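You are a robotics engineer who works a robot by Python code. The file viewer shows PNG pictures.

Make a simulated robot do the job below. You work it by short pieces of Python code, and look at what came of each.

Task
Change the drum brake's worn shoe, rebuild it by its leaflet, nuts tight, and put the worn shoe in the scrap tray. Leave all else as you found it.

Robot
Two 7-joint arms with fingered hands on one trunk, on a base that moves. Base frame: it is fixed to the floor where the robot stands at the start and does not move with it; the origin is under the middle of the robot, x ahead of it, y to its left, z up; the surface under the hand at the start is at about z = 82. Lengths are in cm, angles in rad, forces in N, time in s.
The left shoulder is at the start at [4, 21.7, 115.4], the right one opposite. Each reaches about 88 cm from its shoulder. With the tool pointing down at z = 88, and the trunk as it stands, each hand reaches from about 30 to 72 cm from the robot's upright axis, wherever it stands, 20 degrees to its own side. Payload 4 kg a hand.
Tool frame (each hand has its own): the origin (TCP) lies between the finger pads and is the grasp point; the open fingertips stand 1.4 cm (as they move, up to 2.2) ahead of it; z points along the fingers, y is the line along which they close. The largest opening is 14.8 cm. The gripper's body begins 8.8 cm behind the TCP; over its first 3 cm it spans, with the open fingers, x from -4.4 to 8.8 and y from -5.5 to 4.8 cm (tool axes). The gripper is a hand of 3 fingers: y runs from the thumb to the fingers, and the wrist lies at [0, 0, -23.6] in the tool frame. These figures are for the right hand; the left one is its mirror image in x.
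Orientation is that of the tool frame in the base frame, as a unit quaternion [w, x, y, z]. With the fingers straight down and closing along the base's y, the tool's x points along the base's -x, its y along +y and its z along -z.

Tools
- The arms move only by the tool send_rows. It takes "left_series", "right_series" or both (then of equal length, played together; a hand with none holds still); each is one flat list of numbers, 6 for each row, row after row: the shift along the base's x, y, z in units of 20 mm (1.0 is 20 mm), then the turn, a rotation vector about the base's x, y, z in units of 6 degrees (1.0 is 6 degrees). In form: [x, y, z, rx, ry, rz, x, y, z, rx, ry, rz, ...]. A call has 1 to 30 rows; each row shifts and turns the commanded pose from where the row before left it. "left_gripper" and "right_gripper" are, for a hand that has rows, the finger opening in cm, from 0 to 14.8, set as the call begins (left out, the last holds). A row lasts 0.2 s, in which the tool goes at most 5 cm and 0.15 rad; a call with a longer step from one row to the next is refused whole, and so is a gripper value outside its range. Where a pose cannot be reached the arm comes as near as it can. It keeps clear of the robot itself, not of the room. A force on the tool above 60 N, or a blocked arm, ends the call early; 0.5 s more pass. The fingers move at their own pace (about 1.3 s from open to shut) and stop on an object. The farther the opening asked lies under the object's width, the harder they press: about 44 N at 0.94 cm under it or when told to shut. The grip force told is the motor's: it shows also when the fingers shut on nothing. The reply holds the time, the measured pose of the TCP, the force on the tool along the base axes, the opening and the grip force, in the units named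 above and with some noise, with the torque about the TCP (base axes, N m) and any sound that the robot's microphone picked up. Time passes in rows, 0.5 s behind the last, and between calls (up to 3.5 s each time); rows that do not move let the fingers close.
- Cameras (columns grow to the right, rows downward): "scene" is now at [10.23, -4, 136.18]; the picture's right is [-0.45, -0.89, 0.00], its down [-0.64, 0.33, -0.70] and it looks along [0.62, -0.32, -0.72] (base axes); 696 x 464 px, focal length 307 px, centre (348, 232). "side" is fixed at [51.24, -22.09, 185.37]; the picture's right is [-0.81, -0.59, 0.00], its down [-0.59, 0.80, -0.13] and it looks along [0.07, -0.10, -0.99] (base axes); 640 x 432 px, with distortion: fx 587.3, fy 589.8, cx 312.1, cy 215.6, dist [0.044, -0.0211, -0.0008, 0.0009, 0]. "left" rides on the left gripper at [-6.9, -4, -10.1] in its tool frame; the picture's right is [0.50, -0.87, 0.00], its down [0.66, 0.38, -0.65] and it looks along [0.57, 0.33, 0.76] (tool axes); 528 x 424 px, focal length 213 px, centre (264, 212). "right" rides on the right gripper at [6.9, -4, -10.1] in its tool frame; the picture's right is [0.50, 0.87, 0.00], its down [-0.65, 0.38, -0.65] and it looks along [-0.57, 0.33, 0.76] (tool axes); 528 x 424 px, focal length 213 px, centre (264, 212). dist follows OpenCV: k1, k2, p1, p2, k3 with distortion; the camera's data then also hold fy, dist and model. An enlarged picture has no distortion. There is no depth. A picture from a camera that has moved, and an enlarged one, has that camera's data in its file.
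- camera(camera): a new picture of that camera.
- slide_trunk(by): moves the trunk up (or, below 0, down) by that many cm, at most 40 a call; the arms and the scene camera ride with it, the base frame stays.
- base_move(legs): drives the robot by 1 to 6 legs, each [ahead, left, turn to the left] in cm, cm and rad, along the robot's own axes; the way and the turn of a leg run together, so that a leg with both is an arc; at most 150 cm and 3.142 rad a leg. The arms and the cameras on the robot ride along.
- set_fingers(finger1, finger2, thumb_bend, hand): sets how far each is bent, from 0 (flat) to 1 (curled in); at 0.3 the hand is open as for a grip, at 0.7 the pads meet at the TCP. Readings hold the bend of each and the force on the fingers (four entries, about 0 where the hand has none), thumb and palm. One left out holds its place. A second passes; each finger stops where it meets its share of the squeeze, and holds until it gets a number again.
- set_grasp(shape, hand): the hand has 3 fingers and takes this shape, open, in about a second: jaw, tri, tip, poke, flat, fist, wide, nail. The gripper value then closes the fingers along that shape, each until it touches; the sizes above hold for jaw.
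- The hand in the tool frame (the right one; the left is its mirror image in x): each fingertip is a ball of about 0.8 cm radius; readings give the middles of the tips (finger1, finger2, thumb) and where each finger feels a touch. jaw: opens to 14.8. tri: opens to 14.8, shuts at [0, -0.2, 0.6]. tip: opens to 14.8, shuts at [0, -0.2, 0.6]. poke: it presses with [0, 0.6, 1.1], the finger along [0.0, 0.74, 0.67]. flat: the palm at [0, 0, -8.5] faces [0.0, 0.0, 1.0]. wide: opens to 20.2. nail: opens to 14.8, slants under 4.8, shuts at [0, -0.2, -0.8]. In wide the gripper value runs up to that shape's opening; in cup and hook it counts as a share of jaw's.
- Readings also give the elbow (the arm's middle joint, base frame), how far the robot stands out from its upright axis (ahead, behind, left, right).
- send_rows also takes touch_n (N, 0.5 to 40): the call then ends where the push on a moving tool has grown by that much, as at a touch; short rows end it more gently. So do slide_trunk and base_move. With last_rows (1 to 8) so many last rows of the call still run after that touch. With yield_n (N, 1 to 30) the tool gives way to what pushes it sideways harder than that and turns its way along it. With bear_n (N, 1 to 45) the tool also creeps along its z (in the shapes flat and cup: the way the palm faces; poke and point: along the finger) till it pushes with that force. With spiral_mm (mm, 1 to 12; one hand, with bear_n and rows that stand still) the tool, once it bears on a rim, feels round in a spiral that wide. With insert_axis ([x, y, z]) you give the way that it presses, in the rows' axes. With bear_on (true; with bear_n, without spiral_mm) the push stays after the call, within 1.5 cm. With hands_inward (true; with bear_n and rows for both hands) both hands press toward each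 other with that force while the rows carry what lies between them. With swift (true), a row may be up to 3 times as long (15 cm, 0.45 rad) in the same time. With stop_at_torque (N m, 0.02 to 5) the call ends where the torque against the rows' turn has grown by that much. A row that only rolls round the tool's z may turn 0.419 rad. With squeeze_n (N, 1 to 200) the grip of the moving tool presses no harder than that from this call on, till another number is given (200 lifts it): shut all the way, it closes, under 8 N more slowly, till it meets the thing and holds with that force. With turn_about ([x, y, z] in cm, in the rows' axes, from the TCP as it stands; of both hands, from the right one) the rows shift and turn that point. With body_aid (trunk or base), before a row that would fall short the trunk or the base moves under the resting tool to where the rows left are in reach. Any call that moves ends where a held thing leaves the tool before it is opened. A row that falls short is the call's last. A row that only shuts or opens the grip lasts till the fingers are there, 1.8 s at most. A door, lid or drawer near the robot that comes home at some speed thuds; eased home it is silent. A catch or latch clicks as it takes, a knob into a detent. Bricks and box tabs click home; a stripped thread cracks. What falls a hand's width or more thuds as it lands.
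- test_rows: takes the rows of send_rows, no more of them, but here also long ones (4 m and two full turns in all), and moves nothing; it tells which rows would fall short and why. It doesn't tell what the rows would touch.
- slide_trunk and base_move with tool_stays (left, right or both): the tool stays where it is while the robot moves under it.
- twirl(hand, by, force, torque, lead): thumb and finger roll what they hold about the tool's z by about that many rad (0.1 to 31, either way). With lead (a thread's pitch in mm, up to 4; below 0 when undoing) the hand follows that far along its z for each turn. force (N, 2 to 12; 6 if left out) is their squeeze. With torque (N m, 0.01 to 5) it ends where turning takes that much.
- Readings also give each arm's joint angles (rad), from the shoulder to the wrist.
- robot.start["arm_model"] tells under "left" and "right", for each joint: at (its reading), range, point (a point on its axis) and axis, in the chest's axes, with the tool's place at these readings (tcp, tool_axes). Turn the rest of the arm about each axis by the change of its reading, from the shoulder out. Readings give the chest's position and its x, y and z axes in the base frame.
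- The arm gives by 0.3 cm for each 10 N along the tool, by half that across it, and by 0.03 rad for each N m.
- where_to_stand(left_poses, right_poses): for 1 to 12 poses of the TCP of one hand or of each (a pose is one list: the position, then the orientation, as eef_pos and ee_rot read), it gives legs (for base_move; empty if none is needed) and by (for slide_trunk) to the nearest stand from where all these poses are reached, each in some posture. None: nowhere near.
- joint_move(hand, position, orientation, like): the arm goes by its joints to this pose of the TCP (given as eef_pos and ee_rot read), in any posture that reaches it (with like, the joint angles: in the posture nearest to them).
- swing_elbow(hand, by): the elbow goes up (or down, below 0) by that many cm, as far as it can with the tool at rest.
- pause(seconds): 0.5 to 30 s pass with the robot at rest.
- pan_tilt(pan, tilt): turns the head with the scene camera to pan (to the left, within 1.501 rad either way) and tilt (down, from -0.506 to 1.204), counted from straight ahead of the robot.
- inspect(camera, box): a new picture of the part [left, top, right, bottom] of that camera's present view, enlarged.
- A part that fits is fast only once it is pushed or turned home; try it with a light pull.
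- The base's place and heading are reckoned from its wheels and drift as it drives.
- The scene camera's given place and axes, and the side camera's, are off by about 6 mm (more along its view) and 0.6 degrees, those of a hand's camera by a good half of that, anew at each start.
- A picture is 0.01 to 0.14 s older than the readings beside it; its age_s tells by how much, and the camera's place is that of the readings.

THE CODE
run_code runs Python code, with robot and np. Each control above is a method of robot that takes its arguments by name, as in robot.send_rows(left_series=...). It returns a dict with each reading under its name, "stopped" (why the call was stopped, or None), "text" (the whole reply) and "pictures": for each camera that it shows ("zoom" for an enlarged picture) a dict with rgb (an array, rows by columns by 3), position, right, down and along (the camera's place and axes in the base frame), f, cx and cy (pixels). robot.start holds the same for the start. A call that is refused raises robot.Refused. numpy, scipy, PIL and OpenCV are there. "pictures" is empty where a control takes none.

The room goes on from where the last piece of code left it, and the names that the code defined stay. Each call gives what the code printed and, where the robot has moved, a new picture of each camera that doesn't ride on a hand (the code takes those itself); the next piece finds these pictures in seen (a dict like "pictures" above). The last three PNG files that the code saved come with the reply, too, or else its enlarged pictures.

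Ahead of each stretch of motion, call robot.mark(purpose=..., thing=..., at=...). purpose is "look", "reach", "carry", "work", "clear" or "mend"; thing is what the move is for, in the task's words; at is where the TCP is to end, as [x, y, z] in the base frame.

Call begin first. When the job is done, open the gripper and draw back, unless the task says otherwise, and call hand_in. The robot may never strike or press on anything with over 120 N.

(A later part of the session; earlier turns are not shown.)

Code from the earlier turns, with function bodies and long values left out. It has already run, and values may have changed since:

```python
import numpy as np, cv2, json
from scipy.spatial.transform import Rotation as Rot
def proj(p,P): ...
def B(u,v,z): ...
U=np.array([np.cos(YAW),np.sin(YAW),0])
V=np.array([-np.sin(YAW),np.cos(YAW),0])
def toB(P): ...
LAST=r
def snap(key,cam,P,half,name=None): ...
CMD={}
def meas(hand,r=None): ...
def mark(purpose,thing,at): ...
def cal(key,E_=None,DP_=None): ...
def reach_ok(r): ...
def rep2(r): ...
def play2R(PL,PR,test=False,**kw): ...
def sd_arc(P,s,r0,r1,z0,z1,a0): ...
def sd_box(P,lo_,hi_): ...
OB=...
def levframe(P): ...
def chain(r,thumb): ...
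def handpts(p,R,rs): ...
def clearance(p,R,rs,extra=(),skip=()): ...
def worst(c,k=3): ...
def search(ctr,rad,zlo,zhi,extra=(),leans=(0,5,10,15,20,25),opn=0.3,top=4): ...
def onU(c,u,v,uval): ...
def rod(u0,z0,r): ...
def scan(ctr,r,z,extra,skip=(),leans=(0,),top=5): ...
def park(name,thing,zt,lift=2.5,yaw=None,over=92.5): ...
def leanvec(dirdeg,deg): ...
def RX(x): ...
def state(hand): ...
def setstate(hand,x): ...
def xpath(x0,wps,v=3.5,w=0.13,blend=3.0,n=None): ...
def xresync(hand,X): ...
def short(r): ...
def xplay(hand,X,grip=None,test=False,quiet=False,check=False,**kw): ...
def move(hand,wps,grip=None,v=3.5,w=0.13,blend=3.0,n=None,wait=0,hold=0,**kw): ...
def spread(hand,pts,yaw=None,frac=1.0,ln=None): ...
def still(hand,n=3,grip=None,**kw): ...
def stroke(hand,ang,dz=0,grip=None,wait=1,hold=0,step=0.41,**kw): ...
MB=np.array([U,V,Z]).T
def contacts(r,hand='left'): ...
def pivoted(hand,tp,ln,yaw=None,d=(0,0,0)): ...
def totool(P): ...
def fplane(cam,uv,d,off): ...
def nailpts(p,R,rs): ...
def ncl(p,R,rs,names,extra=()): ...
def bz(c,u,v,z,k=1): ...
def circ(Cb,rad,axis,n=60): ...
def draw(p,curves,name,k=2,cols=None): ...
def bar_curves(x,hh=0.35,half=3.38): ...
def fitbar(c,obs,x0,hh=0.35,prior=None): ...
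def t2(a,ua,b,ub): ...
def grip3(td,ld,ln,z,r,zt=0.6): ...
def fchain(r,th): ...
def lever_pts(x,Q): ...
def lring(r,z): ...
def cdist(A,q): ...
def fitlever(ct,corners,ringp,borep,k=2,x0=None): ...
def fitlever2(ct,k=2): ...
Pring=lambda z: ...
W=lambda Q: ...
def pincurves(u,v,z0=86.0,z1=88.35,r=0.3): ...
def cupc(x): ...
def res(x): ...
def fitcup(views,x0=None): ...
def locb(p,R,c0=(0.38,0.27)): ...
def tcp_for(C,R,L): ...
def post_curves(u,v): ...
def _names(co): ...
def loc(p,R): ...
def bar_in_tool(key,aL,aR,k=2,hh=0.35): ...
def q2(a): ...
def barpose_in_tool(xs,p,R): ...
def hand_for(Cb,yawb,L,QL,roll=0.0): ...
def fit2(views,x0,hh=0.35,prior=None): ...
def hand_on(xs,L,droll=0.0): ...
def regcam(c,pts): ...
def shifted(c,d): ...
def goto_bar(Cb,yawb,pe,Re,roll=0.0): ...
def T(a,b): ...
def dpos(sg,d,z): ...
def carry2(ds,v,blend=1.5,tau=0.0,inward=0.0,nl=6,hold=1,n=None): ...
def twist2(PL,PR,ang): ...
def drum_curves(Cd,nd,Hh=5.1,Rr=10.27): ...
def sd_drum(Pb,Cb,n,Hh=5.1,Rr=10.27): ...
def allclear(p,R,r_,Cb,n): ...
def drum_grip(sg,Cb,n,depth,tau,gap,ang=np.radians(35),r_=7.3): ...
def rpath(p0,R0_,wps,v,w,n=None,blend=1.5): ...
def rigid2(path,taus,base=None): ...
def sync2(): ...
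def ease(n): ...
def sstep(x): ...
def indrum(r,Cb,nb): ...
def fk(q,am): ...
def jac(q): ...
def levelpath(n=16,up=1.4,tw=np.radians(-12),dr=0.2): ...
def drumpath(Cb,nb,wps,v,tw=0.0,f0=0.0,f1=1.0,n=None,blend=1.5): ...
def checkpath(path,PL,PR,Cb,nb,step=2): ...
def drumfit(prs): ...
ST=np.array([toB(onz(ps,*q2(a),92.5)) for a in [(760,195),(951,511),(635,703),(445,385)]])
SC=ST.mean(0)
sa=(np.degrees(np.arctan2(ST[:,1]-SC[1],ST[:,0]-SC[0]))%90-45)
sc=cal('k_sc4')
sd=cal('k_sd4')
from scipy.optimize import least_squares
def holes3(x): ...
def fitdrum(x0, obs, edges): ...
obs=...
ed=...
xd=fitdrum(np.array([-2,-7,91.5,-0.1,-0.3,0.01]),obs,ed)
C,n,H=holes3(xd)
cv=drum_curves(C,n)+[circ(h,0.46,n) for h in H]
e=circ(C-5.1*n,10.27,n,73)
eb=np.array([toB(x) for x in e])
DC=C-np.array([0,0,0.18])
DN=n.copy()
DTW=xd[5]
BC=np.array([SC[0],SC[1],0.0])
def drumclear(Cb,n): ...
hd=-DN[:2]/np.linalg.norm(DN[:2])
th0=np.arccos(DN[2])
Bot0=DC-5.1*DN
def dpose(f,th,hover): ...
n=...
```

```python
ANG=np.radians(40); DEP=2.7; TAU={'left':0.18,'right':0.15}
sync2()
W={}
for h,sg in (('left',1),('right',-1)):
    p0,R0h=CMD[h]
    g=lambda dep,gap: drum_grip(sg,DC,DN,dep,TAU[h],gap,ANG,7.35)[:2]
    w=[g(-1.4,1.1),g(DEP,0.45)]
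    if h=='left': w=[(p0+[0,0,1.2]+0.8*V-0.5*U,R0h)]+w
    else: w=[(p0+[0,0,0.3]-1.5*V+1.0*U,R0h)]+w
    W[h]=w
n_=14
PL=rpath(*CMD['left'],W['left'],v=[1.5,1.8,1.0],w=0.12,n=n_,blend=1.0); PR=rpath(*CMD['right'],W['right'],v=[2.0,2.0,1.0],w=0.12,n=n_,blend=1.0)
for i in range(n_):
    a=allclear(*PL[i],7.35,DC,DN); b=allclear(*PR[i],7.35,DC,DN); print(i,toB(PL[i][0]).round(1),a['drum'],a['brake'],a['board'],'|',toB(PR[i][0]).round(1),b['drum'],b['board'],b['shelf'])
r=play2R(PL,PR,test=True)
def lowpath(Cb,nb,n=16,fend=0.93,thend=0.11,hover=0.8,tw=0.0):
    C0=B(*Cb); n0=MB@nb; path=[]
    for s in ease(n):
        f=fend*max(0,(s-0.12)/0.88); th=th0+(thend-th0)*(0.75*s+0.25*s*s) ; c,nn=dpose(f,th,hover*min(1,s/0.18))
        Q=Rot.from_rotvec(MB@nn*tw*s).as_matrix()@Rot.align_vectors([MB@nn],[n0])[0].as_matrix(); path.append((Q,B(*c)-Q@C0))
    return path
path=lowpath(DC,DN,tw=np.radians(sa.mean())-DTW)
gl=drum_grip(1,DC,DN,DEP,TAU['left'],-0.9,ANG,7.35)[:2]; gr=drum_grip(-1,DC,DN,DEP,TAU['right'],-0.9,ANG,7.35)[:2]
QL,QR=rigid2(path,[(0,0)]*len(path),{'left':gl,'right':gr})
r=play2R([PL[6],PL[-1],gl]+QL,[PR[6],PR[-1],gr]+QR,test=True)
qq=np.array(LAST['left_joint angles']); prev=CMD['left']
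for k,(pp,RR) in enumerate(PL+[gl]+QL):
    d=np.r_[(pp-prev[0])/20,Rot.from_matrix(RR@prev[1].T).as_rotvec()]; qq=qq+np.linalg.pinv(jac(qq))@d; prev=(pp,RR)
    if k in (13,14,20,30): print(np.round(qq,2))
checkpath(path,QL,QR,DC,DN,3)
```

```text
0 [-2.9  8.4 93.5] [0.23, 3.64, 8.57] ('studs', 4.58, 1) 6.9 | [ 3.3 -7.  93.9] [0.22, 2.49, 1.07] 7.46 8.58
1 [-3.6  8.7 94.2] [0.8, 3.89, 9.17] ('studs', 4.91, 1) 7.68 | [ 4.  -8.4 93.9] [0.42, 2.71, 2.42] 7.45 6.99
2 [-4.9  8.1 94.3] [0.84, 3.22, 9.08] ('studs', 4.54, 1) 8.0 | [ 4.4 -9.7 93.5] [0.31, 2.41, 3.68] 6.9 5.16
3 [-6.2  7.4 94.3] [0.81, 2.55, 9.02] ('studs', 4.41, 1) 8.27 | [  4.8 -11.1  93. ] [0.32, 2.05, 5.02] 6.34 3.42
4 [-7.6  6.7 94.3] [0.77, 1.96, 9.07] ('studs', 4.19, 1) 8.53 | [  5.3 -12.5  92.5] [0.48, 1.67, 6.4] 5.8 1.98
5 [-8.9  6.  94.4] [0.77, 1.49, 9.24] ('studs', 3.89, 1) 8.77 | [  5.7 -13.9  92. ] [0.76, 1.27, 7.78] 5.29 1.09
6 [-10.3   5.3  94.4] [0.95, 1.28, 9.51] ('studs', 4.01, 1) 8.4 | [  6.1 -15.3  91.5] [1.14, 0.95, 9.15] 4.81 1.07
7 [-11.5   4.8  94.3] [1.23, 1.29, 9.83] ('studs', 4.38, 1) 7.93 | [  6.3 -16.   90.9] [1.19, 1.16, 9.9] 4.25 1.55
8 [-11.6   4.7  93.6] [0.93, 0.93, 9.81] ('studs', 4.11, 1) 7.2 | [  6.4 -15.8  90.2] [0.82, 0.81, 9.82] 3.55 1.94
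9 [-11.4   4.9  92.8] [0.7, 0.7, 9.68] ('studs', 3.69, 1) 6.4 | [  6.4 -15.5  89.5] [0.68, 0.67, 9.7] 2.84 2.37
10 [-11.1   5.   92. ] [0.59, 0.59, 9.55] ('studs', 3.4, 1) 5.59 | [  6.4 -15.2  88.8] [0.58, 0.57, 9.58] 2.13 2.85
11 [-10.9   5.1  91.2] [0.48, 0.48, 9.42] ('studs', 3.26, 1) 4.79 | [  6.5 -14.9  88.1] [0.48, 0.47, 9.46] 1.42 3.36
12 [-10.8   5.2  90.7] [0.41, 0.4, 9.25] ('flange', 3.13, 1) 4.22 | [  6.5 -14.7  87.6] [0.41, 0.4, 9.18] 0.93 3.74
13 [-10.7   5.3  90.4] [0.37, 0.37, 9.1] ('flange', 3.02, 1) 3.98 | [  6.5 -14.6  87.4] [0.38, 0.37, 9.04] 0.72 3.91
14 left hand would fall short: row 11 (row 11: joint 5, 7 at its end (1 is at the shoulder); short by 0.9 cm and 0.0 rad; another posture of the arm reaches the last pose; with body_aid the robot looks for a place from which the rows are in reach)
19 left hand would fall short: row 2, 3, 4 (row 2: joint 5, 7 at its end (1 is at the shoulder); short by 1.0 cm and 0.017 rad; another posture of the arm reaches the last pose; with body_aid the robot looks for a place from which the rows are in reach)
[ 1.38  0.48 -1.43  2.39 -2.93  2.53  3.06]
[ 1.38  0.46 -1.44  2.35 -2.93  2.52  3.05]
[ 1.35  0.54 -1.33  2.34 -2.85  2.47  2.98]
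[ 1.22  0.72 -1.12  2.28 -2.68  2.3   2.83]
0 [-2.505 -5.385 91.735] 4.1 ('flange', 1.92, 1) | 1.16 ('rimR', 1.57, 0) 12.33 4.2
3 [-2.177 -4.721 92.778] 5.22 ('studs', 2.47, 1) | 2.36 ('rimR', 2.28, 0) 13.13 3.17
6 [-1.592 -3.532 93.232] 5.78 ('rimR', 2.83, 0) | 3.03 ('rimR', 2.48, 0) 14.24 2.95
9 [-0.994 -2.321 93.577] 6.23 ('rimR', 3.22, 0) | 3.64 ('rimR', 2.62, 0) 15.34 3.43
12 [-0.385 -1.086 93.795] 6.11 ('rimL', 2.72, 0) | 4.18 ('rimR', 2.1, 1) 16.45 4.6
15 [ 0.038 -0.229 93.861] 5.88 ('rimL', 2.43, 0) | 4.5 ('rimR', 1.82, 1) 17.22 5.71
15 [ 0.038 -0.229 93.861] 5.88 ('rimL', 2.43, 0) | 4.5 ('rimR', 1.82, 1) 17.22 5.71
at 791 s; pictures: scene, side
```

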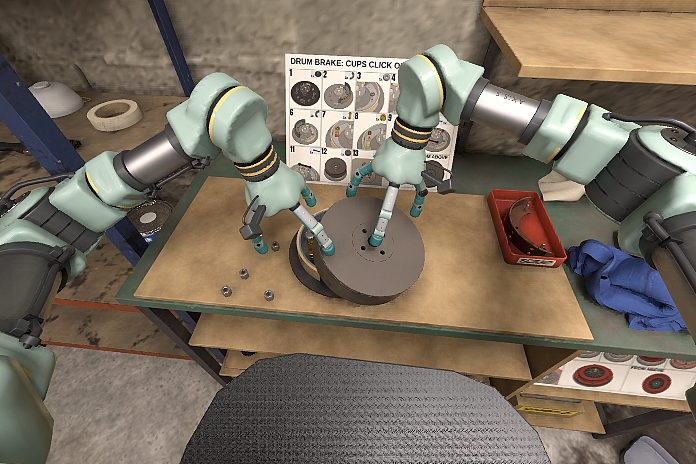

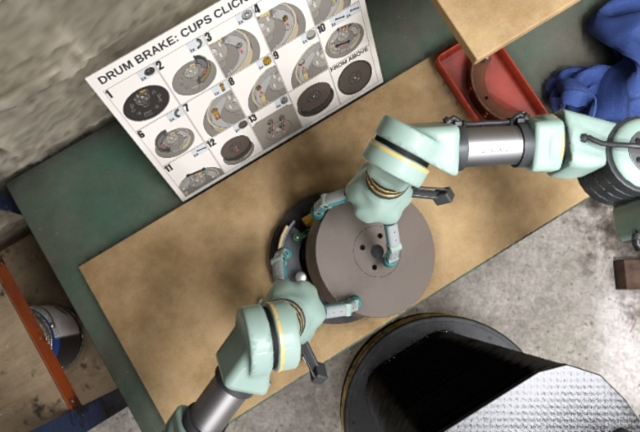

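```python
def plan_grip(ang,dep,tl,tr,show=False):
    TAU={'left':tl,'right':tr}; W={}
    for h,sg in (('left',1),('right',-1)):
        p0,R0h=CMD[h]
        g=lambda dp,gap: drum_grip(sg,DC,DN,dp,TAU[h],gap,ang,7.35)[:2]
        w=[g(-1.4,1.1),g(dep,0.45)]
        if h=='left': w=[(p0+[0,0,1.2]+0.8*V-0.5*U,R0h)]+w
        else: w=[(p0+[0,0,0.5]-2.0*V+0.6*U,R0h)]+w
        W[h]=w
    n_=14
    PL=rpath(*CMD['left'],W['left'],v=[1.5,1.8,1.0],w=0.12,n=n_,blend=1.0); PR=rpath(*CMD['right'],W['right'],v=[2.0,2.0,1.0],w=0.12,n=n_,blend=1.0)
    A=[allclear(*x,7.35,DC,DN) for x in PL]; Bq=[allclear(*x,7.35,DC,DN) for x in PR]
    gl=drum_grip(1,DC,DN,dep,tl,-0.7,ang,7.35)[:2]
    qq=np.array(LAST['left_joint angles']); prev=CMD['left']
    for pp,RR in PL+[gl]:
        d=np.r_[(pp-prev[0])/20,Rot.from_matrix(RR@prev[1].T).as_rotvec()]; qq=qq+np.linalg.pinv(jac(qq))@d; prev=(pp,RR)
    print(round(np.degrees(ang)),dep,tl,tr,'q',qq.round(2),'L drum',min(min(a['drum']) for a in A[1:]),'R drum',min(min(a['drum']) for a in Bq),'board',Bq[-1]['board'],'shelf',min(a['shelf'] for a in Bq))
    play2R(PL+[gl],PR+[PR[-1]],test=True)
    return PL,PR
for ang,dep,tl,tr in ((33,2.5,0.18,0.13),(30,2.5,0.18,0.11),(27,2.5,0.18,0.09),(30,2.5,0.14,0.11)):
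    plan_grip(np.radians(ang),dep,tl,tr)
```

```text
33 2.5 0.18 0.13 q [ 1.39  0.49 -1.41  2.31 -2.86  2.47  2.9 ] L drum 0.37 R drum -0.0 board 0.39 shelf 2.18
15 every row is in reach
30 2.5 0.18 0.11 q [ 1.39  0.51 -1.4   2.29 -2.83  2.45  2.84] L drum 0.37 R drum -0.06 board 0.3 shelf 2.74
15 every row is in reach
27 2.5 0.18 0.09 q [ 1.4   0.52 -1.39  2.27 -2.8   2.43  2.77] L drum 0.37 R drum -0.11 board 0.22 shelf 3.3
15 every row is in reach
30 2.5 0.14 0.11 q [ 1.42  0.48 -1.43  2.26 -2.82  2.48  2.83] L drum 0.37 R drum -0.06 board 0.3 shelf 2.74
15 every row is in reach
at 791 s; pictures: scene, side
```

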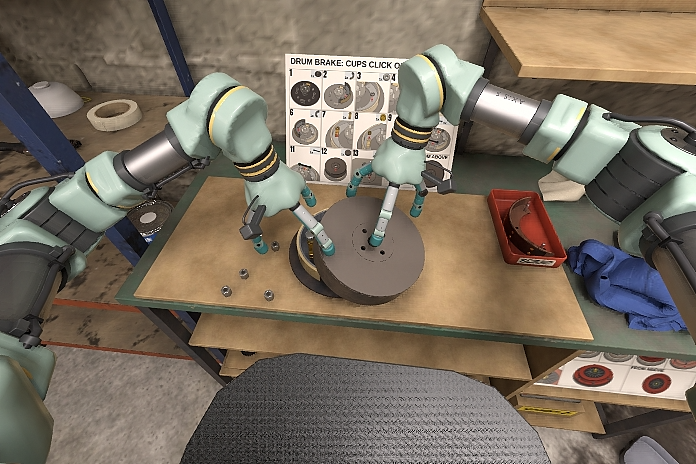

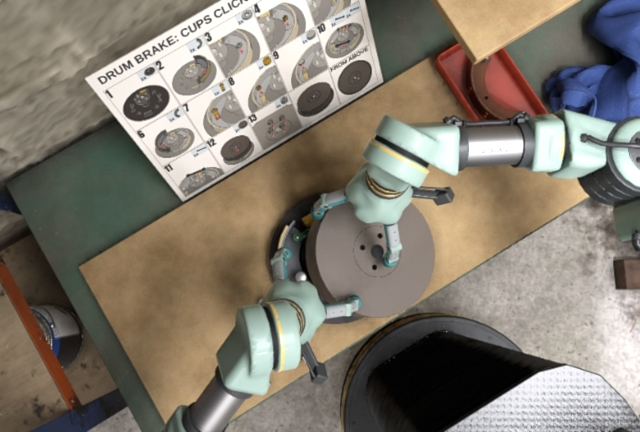

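```python
ANG=np.radians(30); DEP=2.4; TAU={'left':0.18,'right':0.10}; W={}
for h,sg in (('left',1),('right',-1)):
    p0,R0h=CMD[h]
    g=lambda dp,gap: drum_grip(sg,DC,DN,dp,TAU[h],gap,ANG,7.35)[:2]
    w=[g(-1.5,1.2),g(DEP,0.45)]
    w=[(p0+[0,0,1.2]+0.8*V-0.5*U,R0h)]+w if h=='left' else [(p0+[0,0,1.1]-1.5*V+1.1*U,R0h)]+w
    W[h]=w
n_=14
PL=rpath(*CMD['left'],W['left'],v=[1.5,1.8,1.0],w=0.12,n=n_,blend=1.0); PR=rpath(*CMD['right'],W['right'],v=[1.8,2.0,1.0],w=0.12,n=n_,blend=1.0)
A=[allclear(*x,7.35,DC,DN) for x in PL]; Bq=[allclear(*x,7.35,DC,DN) for x in PR]
print([min(a['drum']) for a in A],[min(a['drum']) for a in Bq],Bq[-1]['board'],min(a['shelf'] for a in Bq))
assert min(min(a['drum']) for a in Bq)>0.2
mark('mend','drum',PL[-1][0])
r=play2R(PL,PR,touch_n=6)
rep2(r); print('plan',toB(PL[-1][0]),toB(PR[-1][0])); indrum(r,DC,DN)
for h in ('left','right'): print(allclear(*meas(h),7.35,DC,DN))
snap('k_sc5','scene',B(-1,-3,90),95,'a.png'); snap('k_sd5','side',B(-1,-3,90),125,'b.png')
```

```text
[0.18, 0.74, 0.85, 0.83, 0.85, 0.98, 1.28, 1.28, 0.9, 0.71, 0.6, 0.48, 0.4, 0.37] [0.28, 0.75, 0.59, 0.47, 0.51, 0.67, 0.96, 1.22, 1.12, 0.77, 0.63, 0.5, 0.41, 0.37] 0.5 2.64
left B [-9.036  6.328 91.44 ] yaw -3.031 tilt [0.262 0.032] F(t,a,z) [ 0.128 -0.337  1.3  ] T [-0.01, -0.01, 0.02] ff [0.1, 0.0] tips [[-6.32, 3.74, 0.58], [6.34, 3.66, 0.5]] touch z []
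right B [  4.582 -16.145  87.06 ] yaw 0.103 tilt [0.229 0.296] F(t,a,z) [0.266 1.17  0.   ] T [0.01, -0.02, 0.03] ff [0.0, 0.0] tips [[6.48, 3.69, 0.61], [-6.45, 3.71, 0.7]] touch z []
798.1 None []
plan [-8.934  6.423 91.358] [  4.586 -15.928  87.169]
left tip (r,depth) [(11.43, 2.24), (11.37, 2.24)]
left touch (r,depth) [None, None]
left tau 0.174 roll -0.005
right tip (r,depth) [(11.67, 2.47), (11.61, 2.55)]
right touch (r,depth) [None, None]
right tau 0.095 roll -0.0
{'drum': [0.44, 0.28, 9.26], 'board': 4.99, 'tray': 35.16, 'brake': ('studs', 2.5, 1), 'shelf': 32.49}
{'drum': [0.53, 0.55, 9.23], 'board': 0.41, 'tray': 8.99, 'brake': ('rimR', 3.25, 0), 'shelf': 6.11}
at 798 s; pictures: scene, side, a.png, b.png
```

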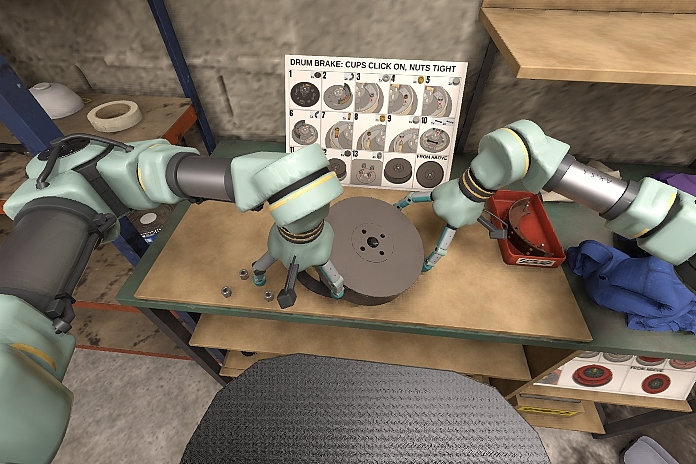

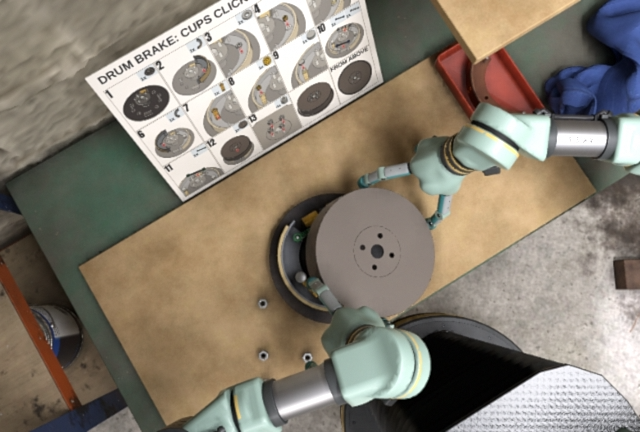

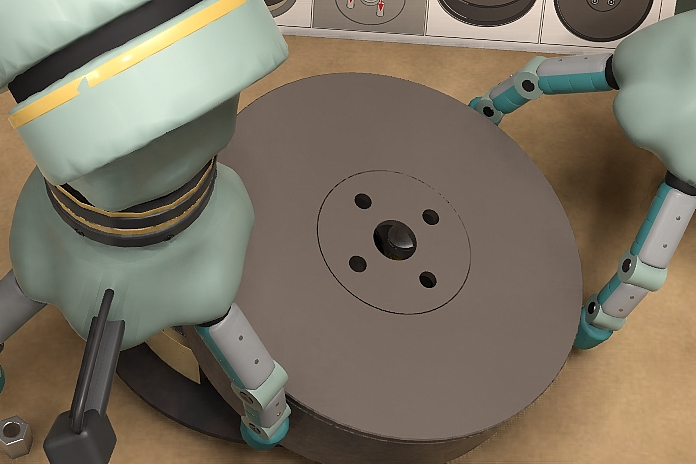

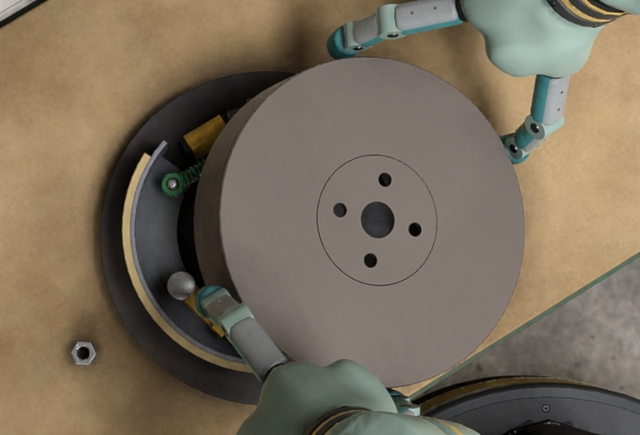

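```python
sync2()
axw=CMD['left'][0]-CMD['right'][0]; axw/=np.linalg.norm(axw); nw=MB@DN
fs=[0.5,1,1,1,1,1,1,1]
PL=[(CMD['left'][0]+f*(-0.2*axw-0.15*nw),CMD['left'][1]) for f in fs]; PR=[(CMD['right'][0]+f*(0.45*axw+0.05*nw),CMD['right'][1]) for f in fs]
mark('mend','drum',PL[-1][0])
r=play2R(PL,PR,bear_n=45,hands_inward=True)
rep2(r); indrum(r,DC,DN)
snap('k_sc6','scene',B(-1,-3,90),95); snap('k_sd6','side',B(-1,-3,90),125)
sc=cal('k_sc6'); sd=cal('k_sd6'); C,n,H=holes3(xd); cv=drum_curves(C,n)+[circ(h,0.46,n) for h in H]
draw(sc,cv,'a.png'); draw(sd,cv,'b.png')
```

```text
left B [-7.926  4.134 91.03 ] yaw -3.019 tilt [0.26  0.038] F(t,a,z) [ 1.516 26.884  9.18 ] T [-0.6, -0.37, 0.07] ff [19.5, 24.5] tips [[-7.23, 2.97, 0.39], [6.98, 2.37, 0.56]] touch z [-0.22, -1.58]
right B [  3.29  -14.511  87.53 ] yaw 0.078 tilt [0.235 0.293] F(t,a,z) [ -4.26  -24.701  -1.97 ] T [0.35, 0.19, -0.11] ff [17.3, 22.5] tips [[6.75, 2.87, 0.6], [-6.58, 2.62, 0.69]] touch z [0.13, 0.11]
800.4 None []
left tip (r,depth) [(10.73, 2.11), (10.72, 2.5)]
left touch (r,depth) [(10.27, 1.44), (10.19, 0.25)]
left tau 0.168 roll -0.009
right tip (r,depth) [(10.76, 2.39), (10.87, 2.46)]
right touch (r,depth) [(10.21, 1.87), (10.27, 1.8)]
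right tau 0.092 roll -0.003
at 800 s; pictures: scene, side, a.png, b.png
```

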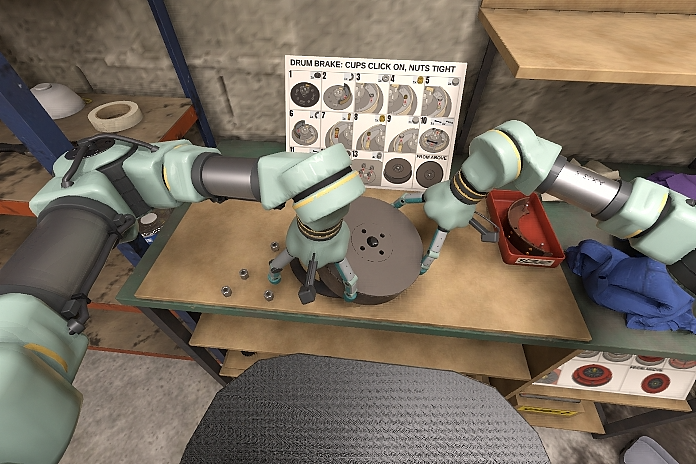

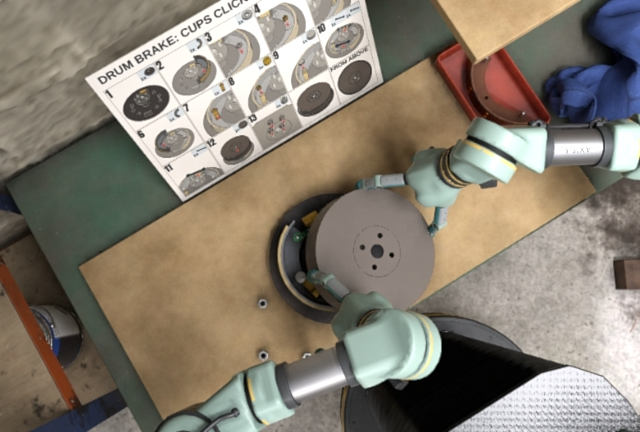

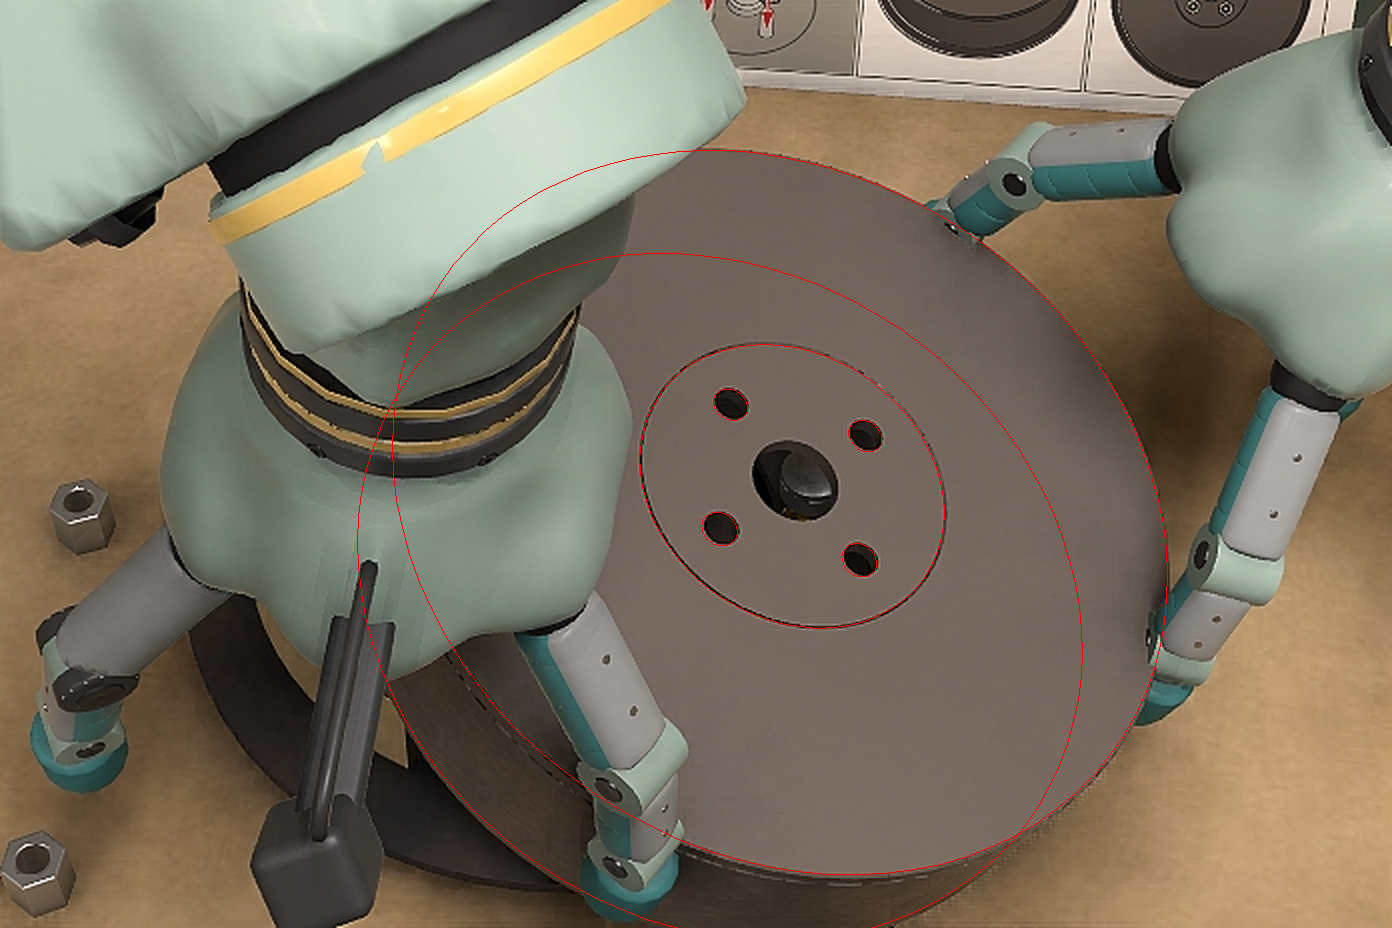

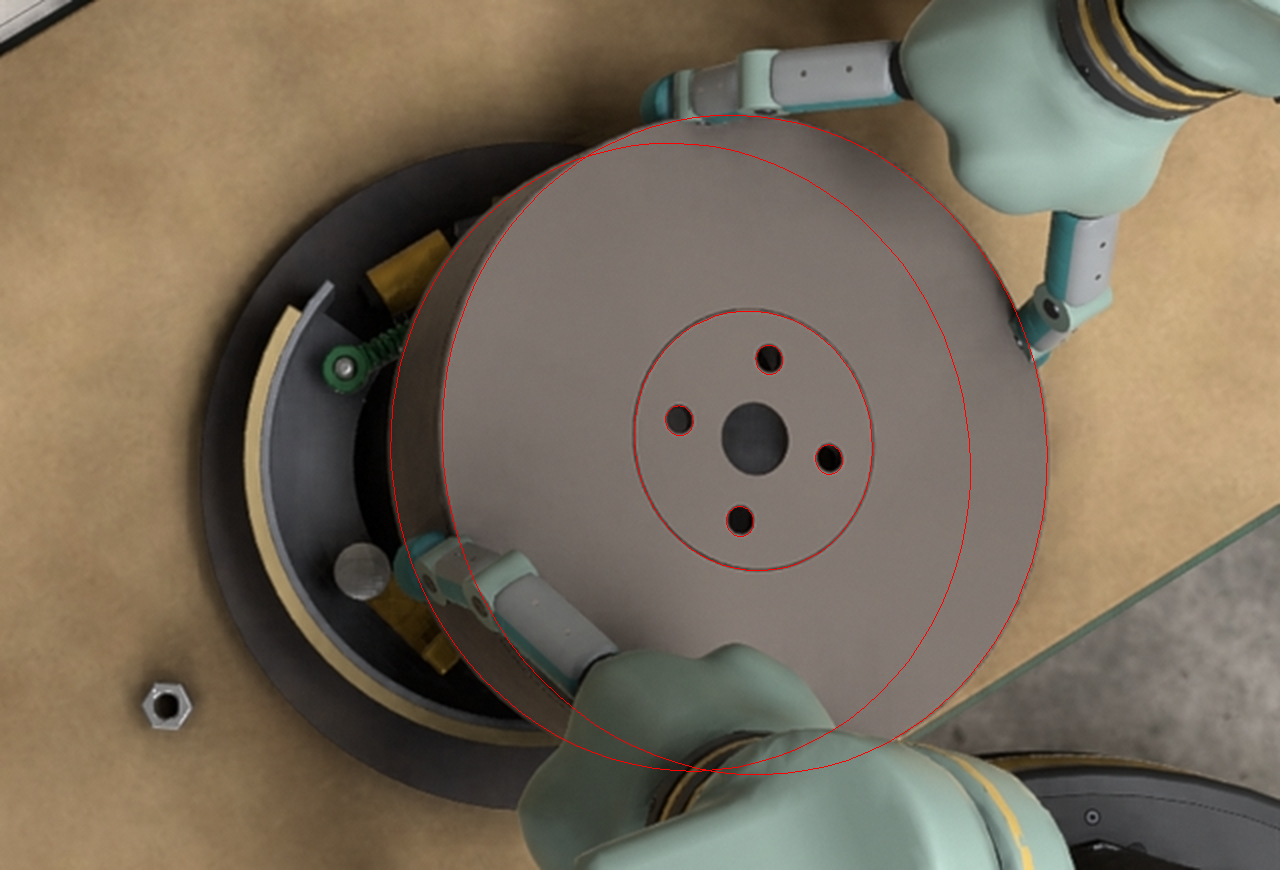

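```python
def sq(r):
    pl,_=meas('left',r); pr,_=meas('right',r); a=(pl-pr)/np.linalg.norm(pl-pr); FL=np.array(r.get('left_mean force') or r['left_force']); FR=np.array(r.get('right_mean force') or r['right_force'])
    print('t',r['time_s'],'squeeze',round(FL@a,1),round(-FR@a,1),'sum(bench)',(MB.T@(FL+FR)).round(1),'N',r['left_finger forces'][:2],r['right_finger forces'][:2],'sep',round(np.linalg.norm(pl-pr),2),r['stopped'] or '')
    return (FL@a-FR@a)/2
sq(LAST); sync2()
axw=CMD['left'][0]-CMD['right'][0]; axw/=np.linalg.norm(axw)
fs=[0.5,1,1]
PL=[(CMD['left'][0]-f*0.25*axw,CMD['left'][1]) for f in fs]; PR=[(CMD['right'][0]+f*0.25*axw,CMD['right'][1]) for f in fs]
r=play2R(PL,PR); sq(r); rep2(r); indrum(r,DC,DN)
```

```text
t 800.4 squeeze 28.0 24.9 sum(bench) [-3.5  0.2  7.2] N [19.5, 24.5] [17.3, 22.5] sep 22.04 
t 801.7 squeeze 44.2 41.9 sum(bench) [-3.8 -0.9  6.6] N [24.4, 26.2] [25.7, 19.4] sep 21.97 
left B [-8.08   4.007 90.91 ] yaw -3.017 tilt [0.254 0.038] F(t,a,z) [-2.457 42.814 13.6  ] T [-0.76, -0.16, -0.03] ff [24.4, 26.2] tips [[-6.97, 2.93, 0.48], [7.29, 2.25, 0.55]] touch z [0.06, -1.51]
right B [  3.27  -14.487  87.48 ] yaw 0.085 tilt [0.234 0.292] F(t,a,z) [ -1.213 -41.363  -7.   ] T [0.18, 0.34, 0.49] ff [25.7, 19.4] tips [[6.77, 3.03, 0.56], [-7.65, 3.52, 0.32]] touch z [0.03, -0.72]
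801.7 None []
left tip (r,depth) [(10.68, 2.22), (10.84, 2.62)]
left touch (r,depth) [(10.18, 1.75), (10.18, 0.44)]
left tau 0.167 roll -0.015
right tip (r,depth) [(10.69, 2.39), (10.84, 2.06)]
right touch (r,depth) [(10.2, 1.81), (10.31, 1.0)]
right tau 0.09 roll -0.003
at 802 s; pictures: scene, side
```

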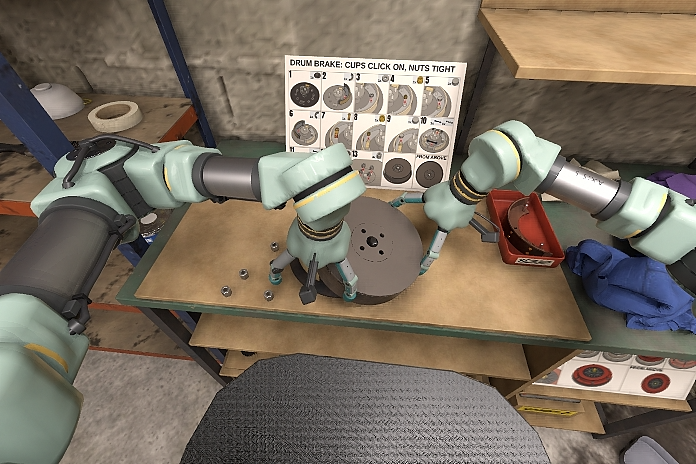

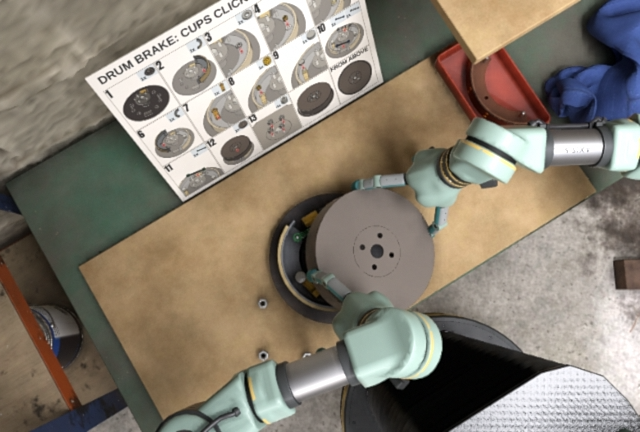

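```python
print(LAST['right_bend'],LAST['left_bend'],LAST['right_grip_width'],LAST['right_gripper_force'],LAST['right_touch'])
snap('k_sd7','side',B(6,-9,90),60,'a.png'); snap('k_sc7','scene',B(6,-9,90),45,'b.png')
```

```text
[0.34, 0.3, 0.34] [0.34, 0.34, 0.35] 13.39 0.1 [[6.53, 3.52, 0.03], [-7.07, 3.8, -0.72], None]
at 802 s; pictures: a.png, b.png
```

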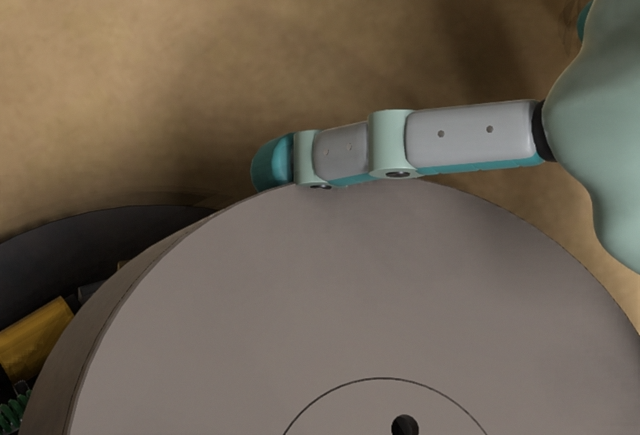

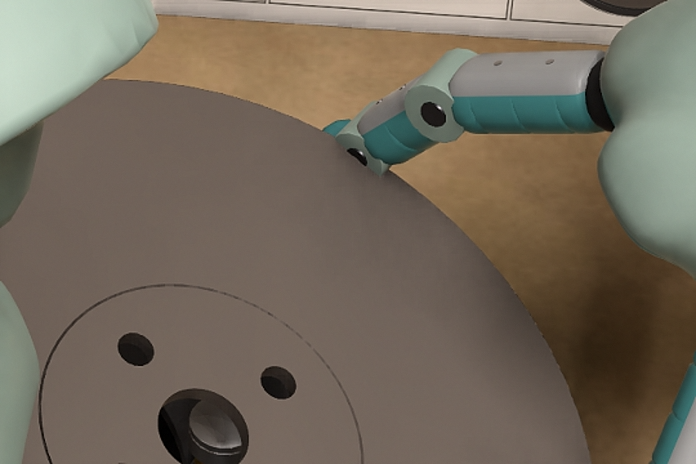

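```python
sync2()
def lowpath2(Cb,nb,s0,s1,n,hover0,hover1,tw,fend=1.0,thend=0.10,hr=0.3):
    C0=B(*Cb); n0=MB@nb; path=[]
    for e in ease(n):
        s=s0+(s1-s0)*e; f=fend*max(0,(s-0.1)/0.9); th=th0+(thend-th0)*s; c,nn=dpose(f,th,hover0+(hover1-hover0)*min(1,e/hr))
        Q=Rot.from_rotvec(MB@nn*tw*e).as_matrix()@Rot.align_vectors([MB@nn],[n0])[0].as_matrix(); path.append((Q,B(*c)-Q@C0))
    return path
def addin(PL,PR,amt):
    n=len(PL); oL=[];oR=[]
    for i in range(n):
        a=PL[i][0]-PR[i][0]; a/=np.linalg.norm(a); f=amt*(i+1)/n; oL.append((PL[i][0]-a*f,PL[i][1])); oR.append((PR[i][0]+a*f,PR[i][1]))
    return oL,oR
path=lowpath2(DC,DN,0,0.55,11,0,1.0,np.radians(sa.mean())-DTW)
PL,PR=rigid2(path,[(0.02*min(1,(i+1)/5),0.08*min(1,(i+1)/5)) for i in range(len(path))]); PL,PR=addin(PL,PR,0.15)
checkpath(path,PL,PR,DC,DN,3); assert reach_ok(play2R(PL,PR,test=True))
mark('carry','drum',PL[-1][0])
r=play2R(PL,PR); sq(r); rep2(r); print('plan',toB(PL[-1][0]),toB(PR[-1][0]))
Q,t=path[-1]; Cp=toB(Q@B(*DC)+t); npl=MB.T@Q@MB@DN; print(Cp,npl); indrum(r,Cp-[0,0,0.6],npl)
snap('k_sc8','scene',B(-1,-2,92),95); snap('k_sd8','side',B(-1,-2,92),125)
sc=cal('k_sc8'); sd=cal('k_sd8'); C,n,H=holes3(np.r_[Cp-[0,0,0.42],npl[:2]/npl[2],np.radians(sa.mean())]); cv=drum_curves(C,n)+[circ(h,0.46,n) for h in H]
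draw(sc,cv,'a.png'); draw(sd,cv,'b.png')
```

```text
0 [-2.503 -5.381 91.763] 4.8 ('studs', 0.38, 1) | 1.0 ('rimR', 1.78, 0) 10.66 6.74
3 [-2.192 -4.755 92.988] 6.11 ('studs', 1.25, 1) | 2.02 ('rimR', 2.52, 0) 11.39 5.23
6 [-1.664 -3.683 93.401] 6.6 ('flange', 2.42, 1) | 2.6 ('rimR', 2.64, 0) 12.4 4.41
9 [-1.189 -2.718 93.688] 6.95 ('flange', 2.87, 1) | 3.2 ('rimR', 2.76, 0) 13.31 4.19
10 [-1.127 -2.593 93.719] 6.99 ('flange', 2.94, 1) | 3.27 ('rimR', 2.77, 0) 13.43 4.19
11 every row is in reach
t 804.6 squeeze 31.2 34.2 sum(bench) [ -0.5  -1.2 -25.3] N [24.6, 23.5] [26.6, 26.4] sep 20.85 
left B [-5.827  6.826 91.63 ] yaw -3.043 tilt [ 0.15  -0.039] F(t,a,z) [  3.301  32.067 -10.2  ] T [0.14, 0.07, 0.03] ff [24.6, 23.5] tips [[-7.02, 2.5, 0.54], [7.14, 2.72, 0.44]] touch z [-0.14, -0.23]
right B [  4.041 -11.452  89.77 ] yaw 0.076 tilt [0.142 0.284] F(t,a,z) [ -4.379 -32.745 -15.1  ] T [0.09, -0.06, 0.05] ff [26.6, 26.4] tips [[7.52, 2.25, 0.39], [-7.32, 2.4, 0.49]] touch z [-0.29, -0.43]
804.6 None []
plan [-6.375  6.781 92.456] [  4.088 -12.059  90.092]
[-1.127 -2.593 93.719] [-0.093 -0.176  0.98 ]
left tip (r,depth) [(10.47, 2.65), (10.35, 2.81)]
left touch (r,depth) [(10.01, 1.91), (9.87, 2.06)]
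left tau 0.166 roll -0.021
right tip (r,depth) [(11.11, 2.28), (11.0, 2.26)]
right touch (r,depth) [(10.66, 1.54), (10.44, 1.28)]
right tau 0.159 roll -0.006
at 805 s; pictures: scene, side, a.png, b.png
```

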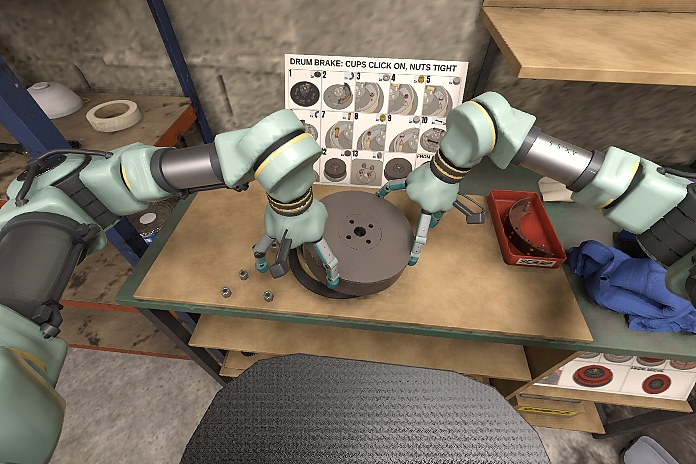

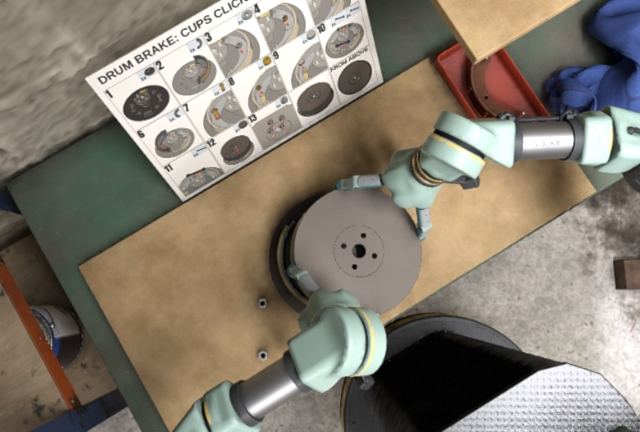

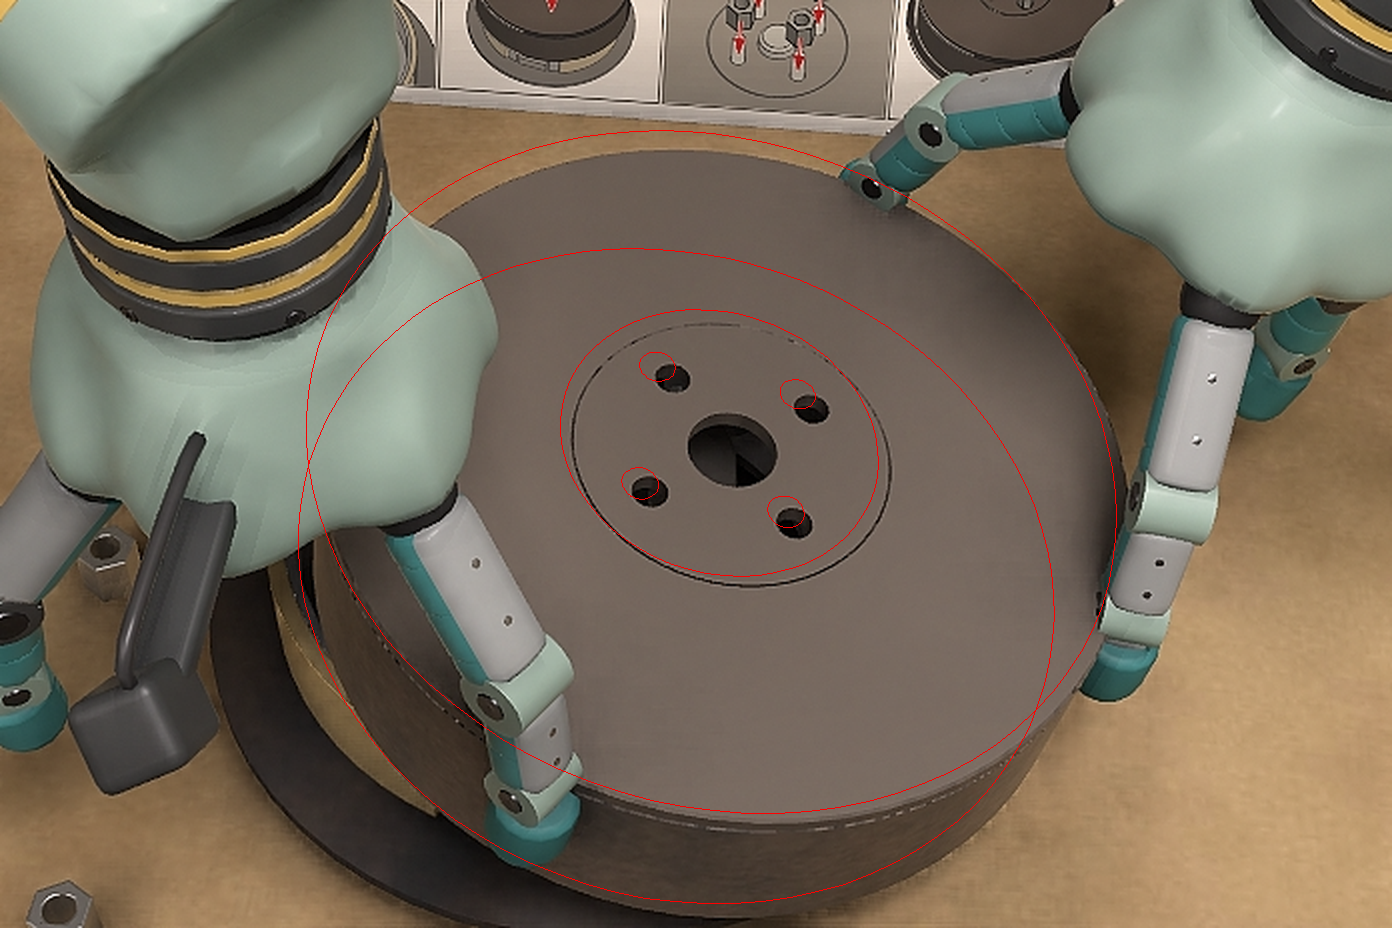

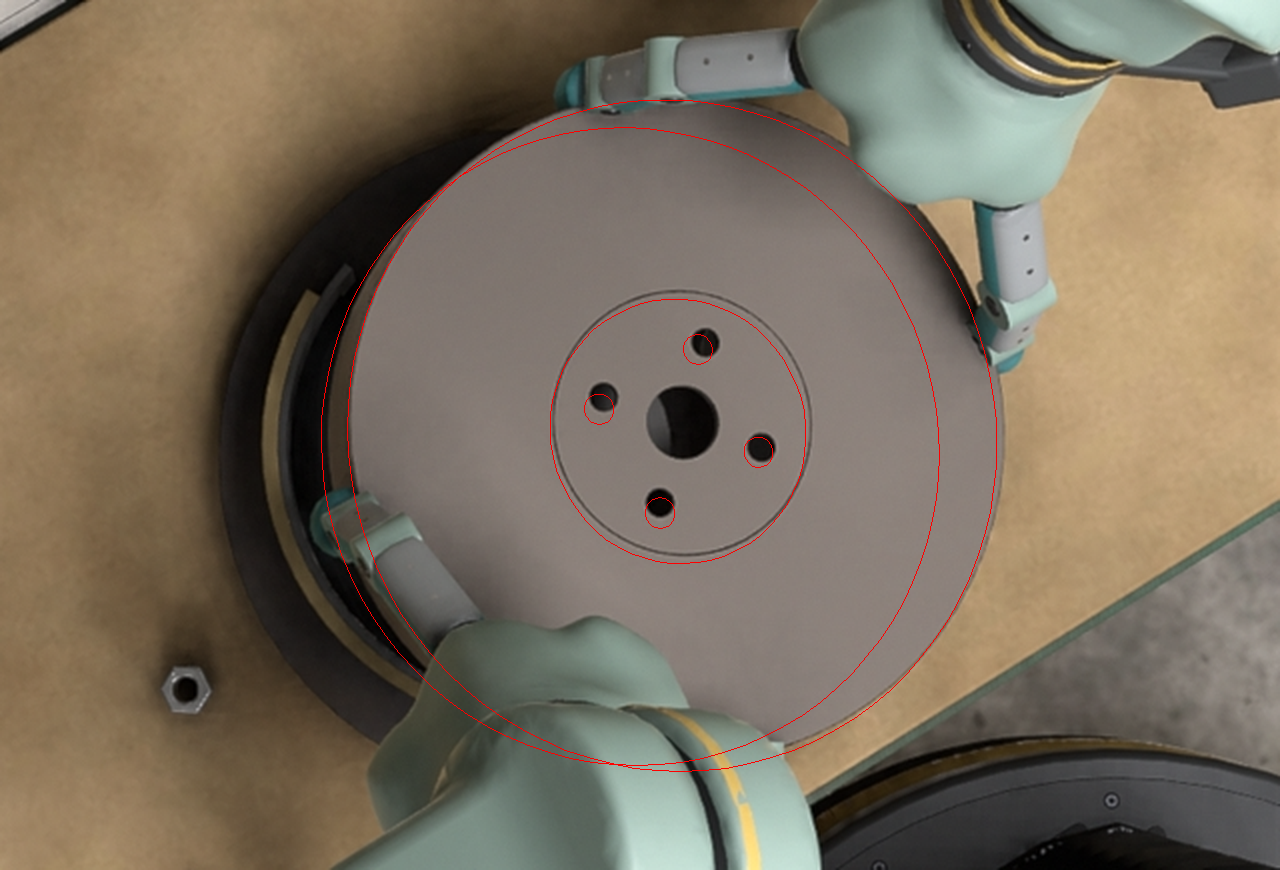

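```python
obs=[(sc,k,p) for k,p in enumerate([(672,378),(650,492),(794,523),(811,409),(732,450)])]+[(sd,k,p) for k,p in enumerate([(603,397),(660,503),(761,447),(705,343),(683,423)])]
ed=[(sc,10.27,0,[(680,150),(780,822),(1126,485),(1000,272),(440,228),(600,790),(1000,757)]),(sd,10.27,0,[(1005,440),(351,420),(850,718),(490,150),(970,300)])]
xd=fitdrum(np.r_[Cp,npl[:2]/npl[2],0.01],obs,ed); C,n,H=holes3(xd); print(C,n,np.degrees(xd[5]),np.arccos(n[2]))
Cb=C-[0,0,0.18]; nb=n; indrum(LAST,Cb,nb); print(drumclear(Cb,nb),'bottom centre',Cb-5.1*nb)
cv=drum_curves(C,n)+[circ(h,0.46,n) for h in H]
draw(sc,cv,'a.png'); draw(sd,cv,'b.png')
```

```text
rms 0.92
[-0.96  -2.88  92.675] [-0.078 -0.147  0.986] -3.1229622397340315 0.1676672139173556
left tip (r,depth) [(10.7, 2.11), (10.77, 1.89)]
left touch (r,depth) [(10.24, 1.37), (10.27, 1.16)]
left tau 0.147 roll 0.007
right tip (r,depth) [(10.7, 2.05), (10.77, 1.63)]
right touch (r,depth) [(10.27, 1.3), (10.2, 0.65)]
right tau 0.179 roll -0.033
{'rimL': -0.21, 'studtop': -0.2, 'rimR': -0.01, 'cupL': 0.25, 'posts': 0.96, 'webL': 1.77} bottom centre [-0.559 -2.128 87.466]
at 805 s; pictures: a.png, b.png
```

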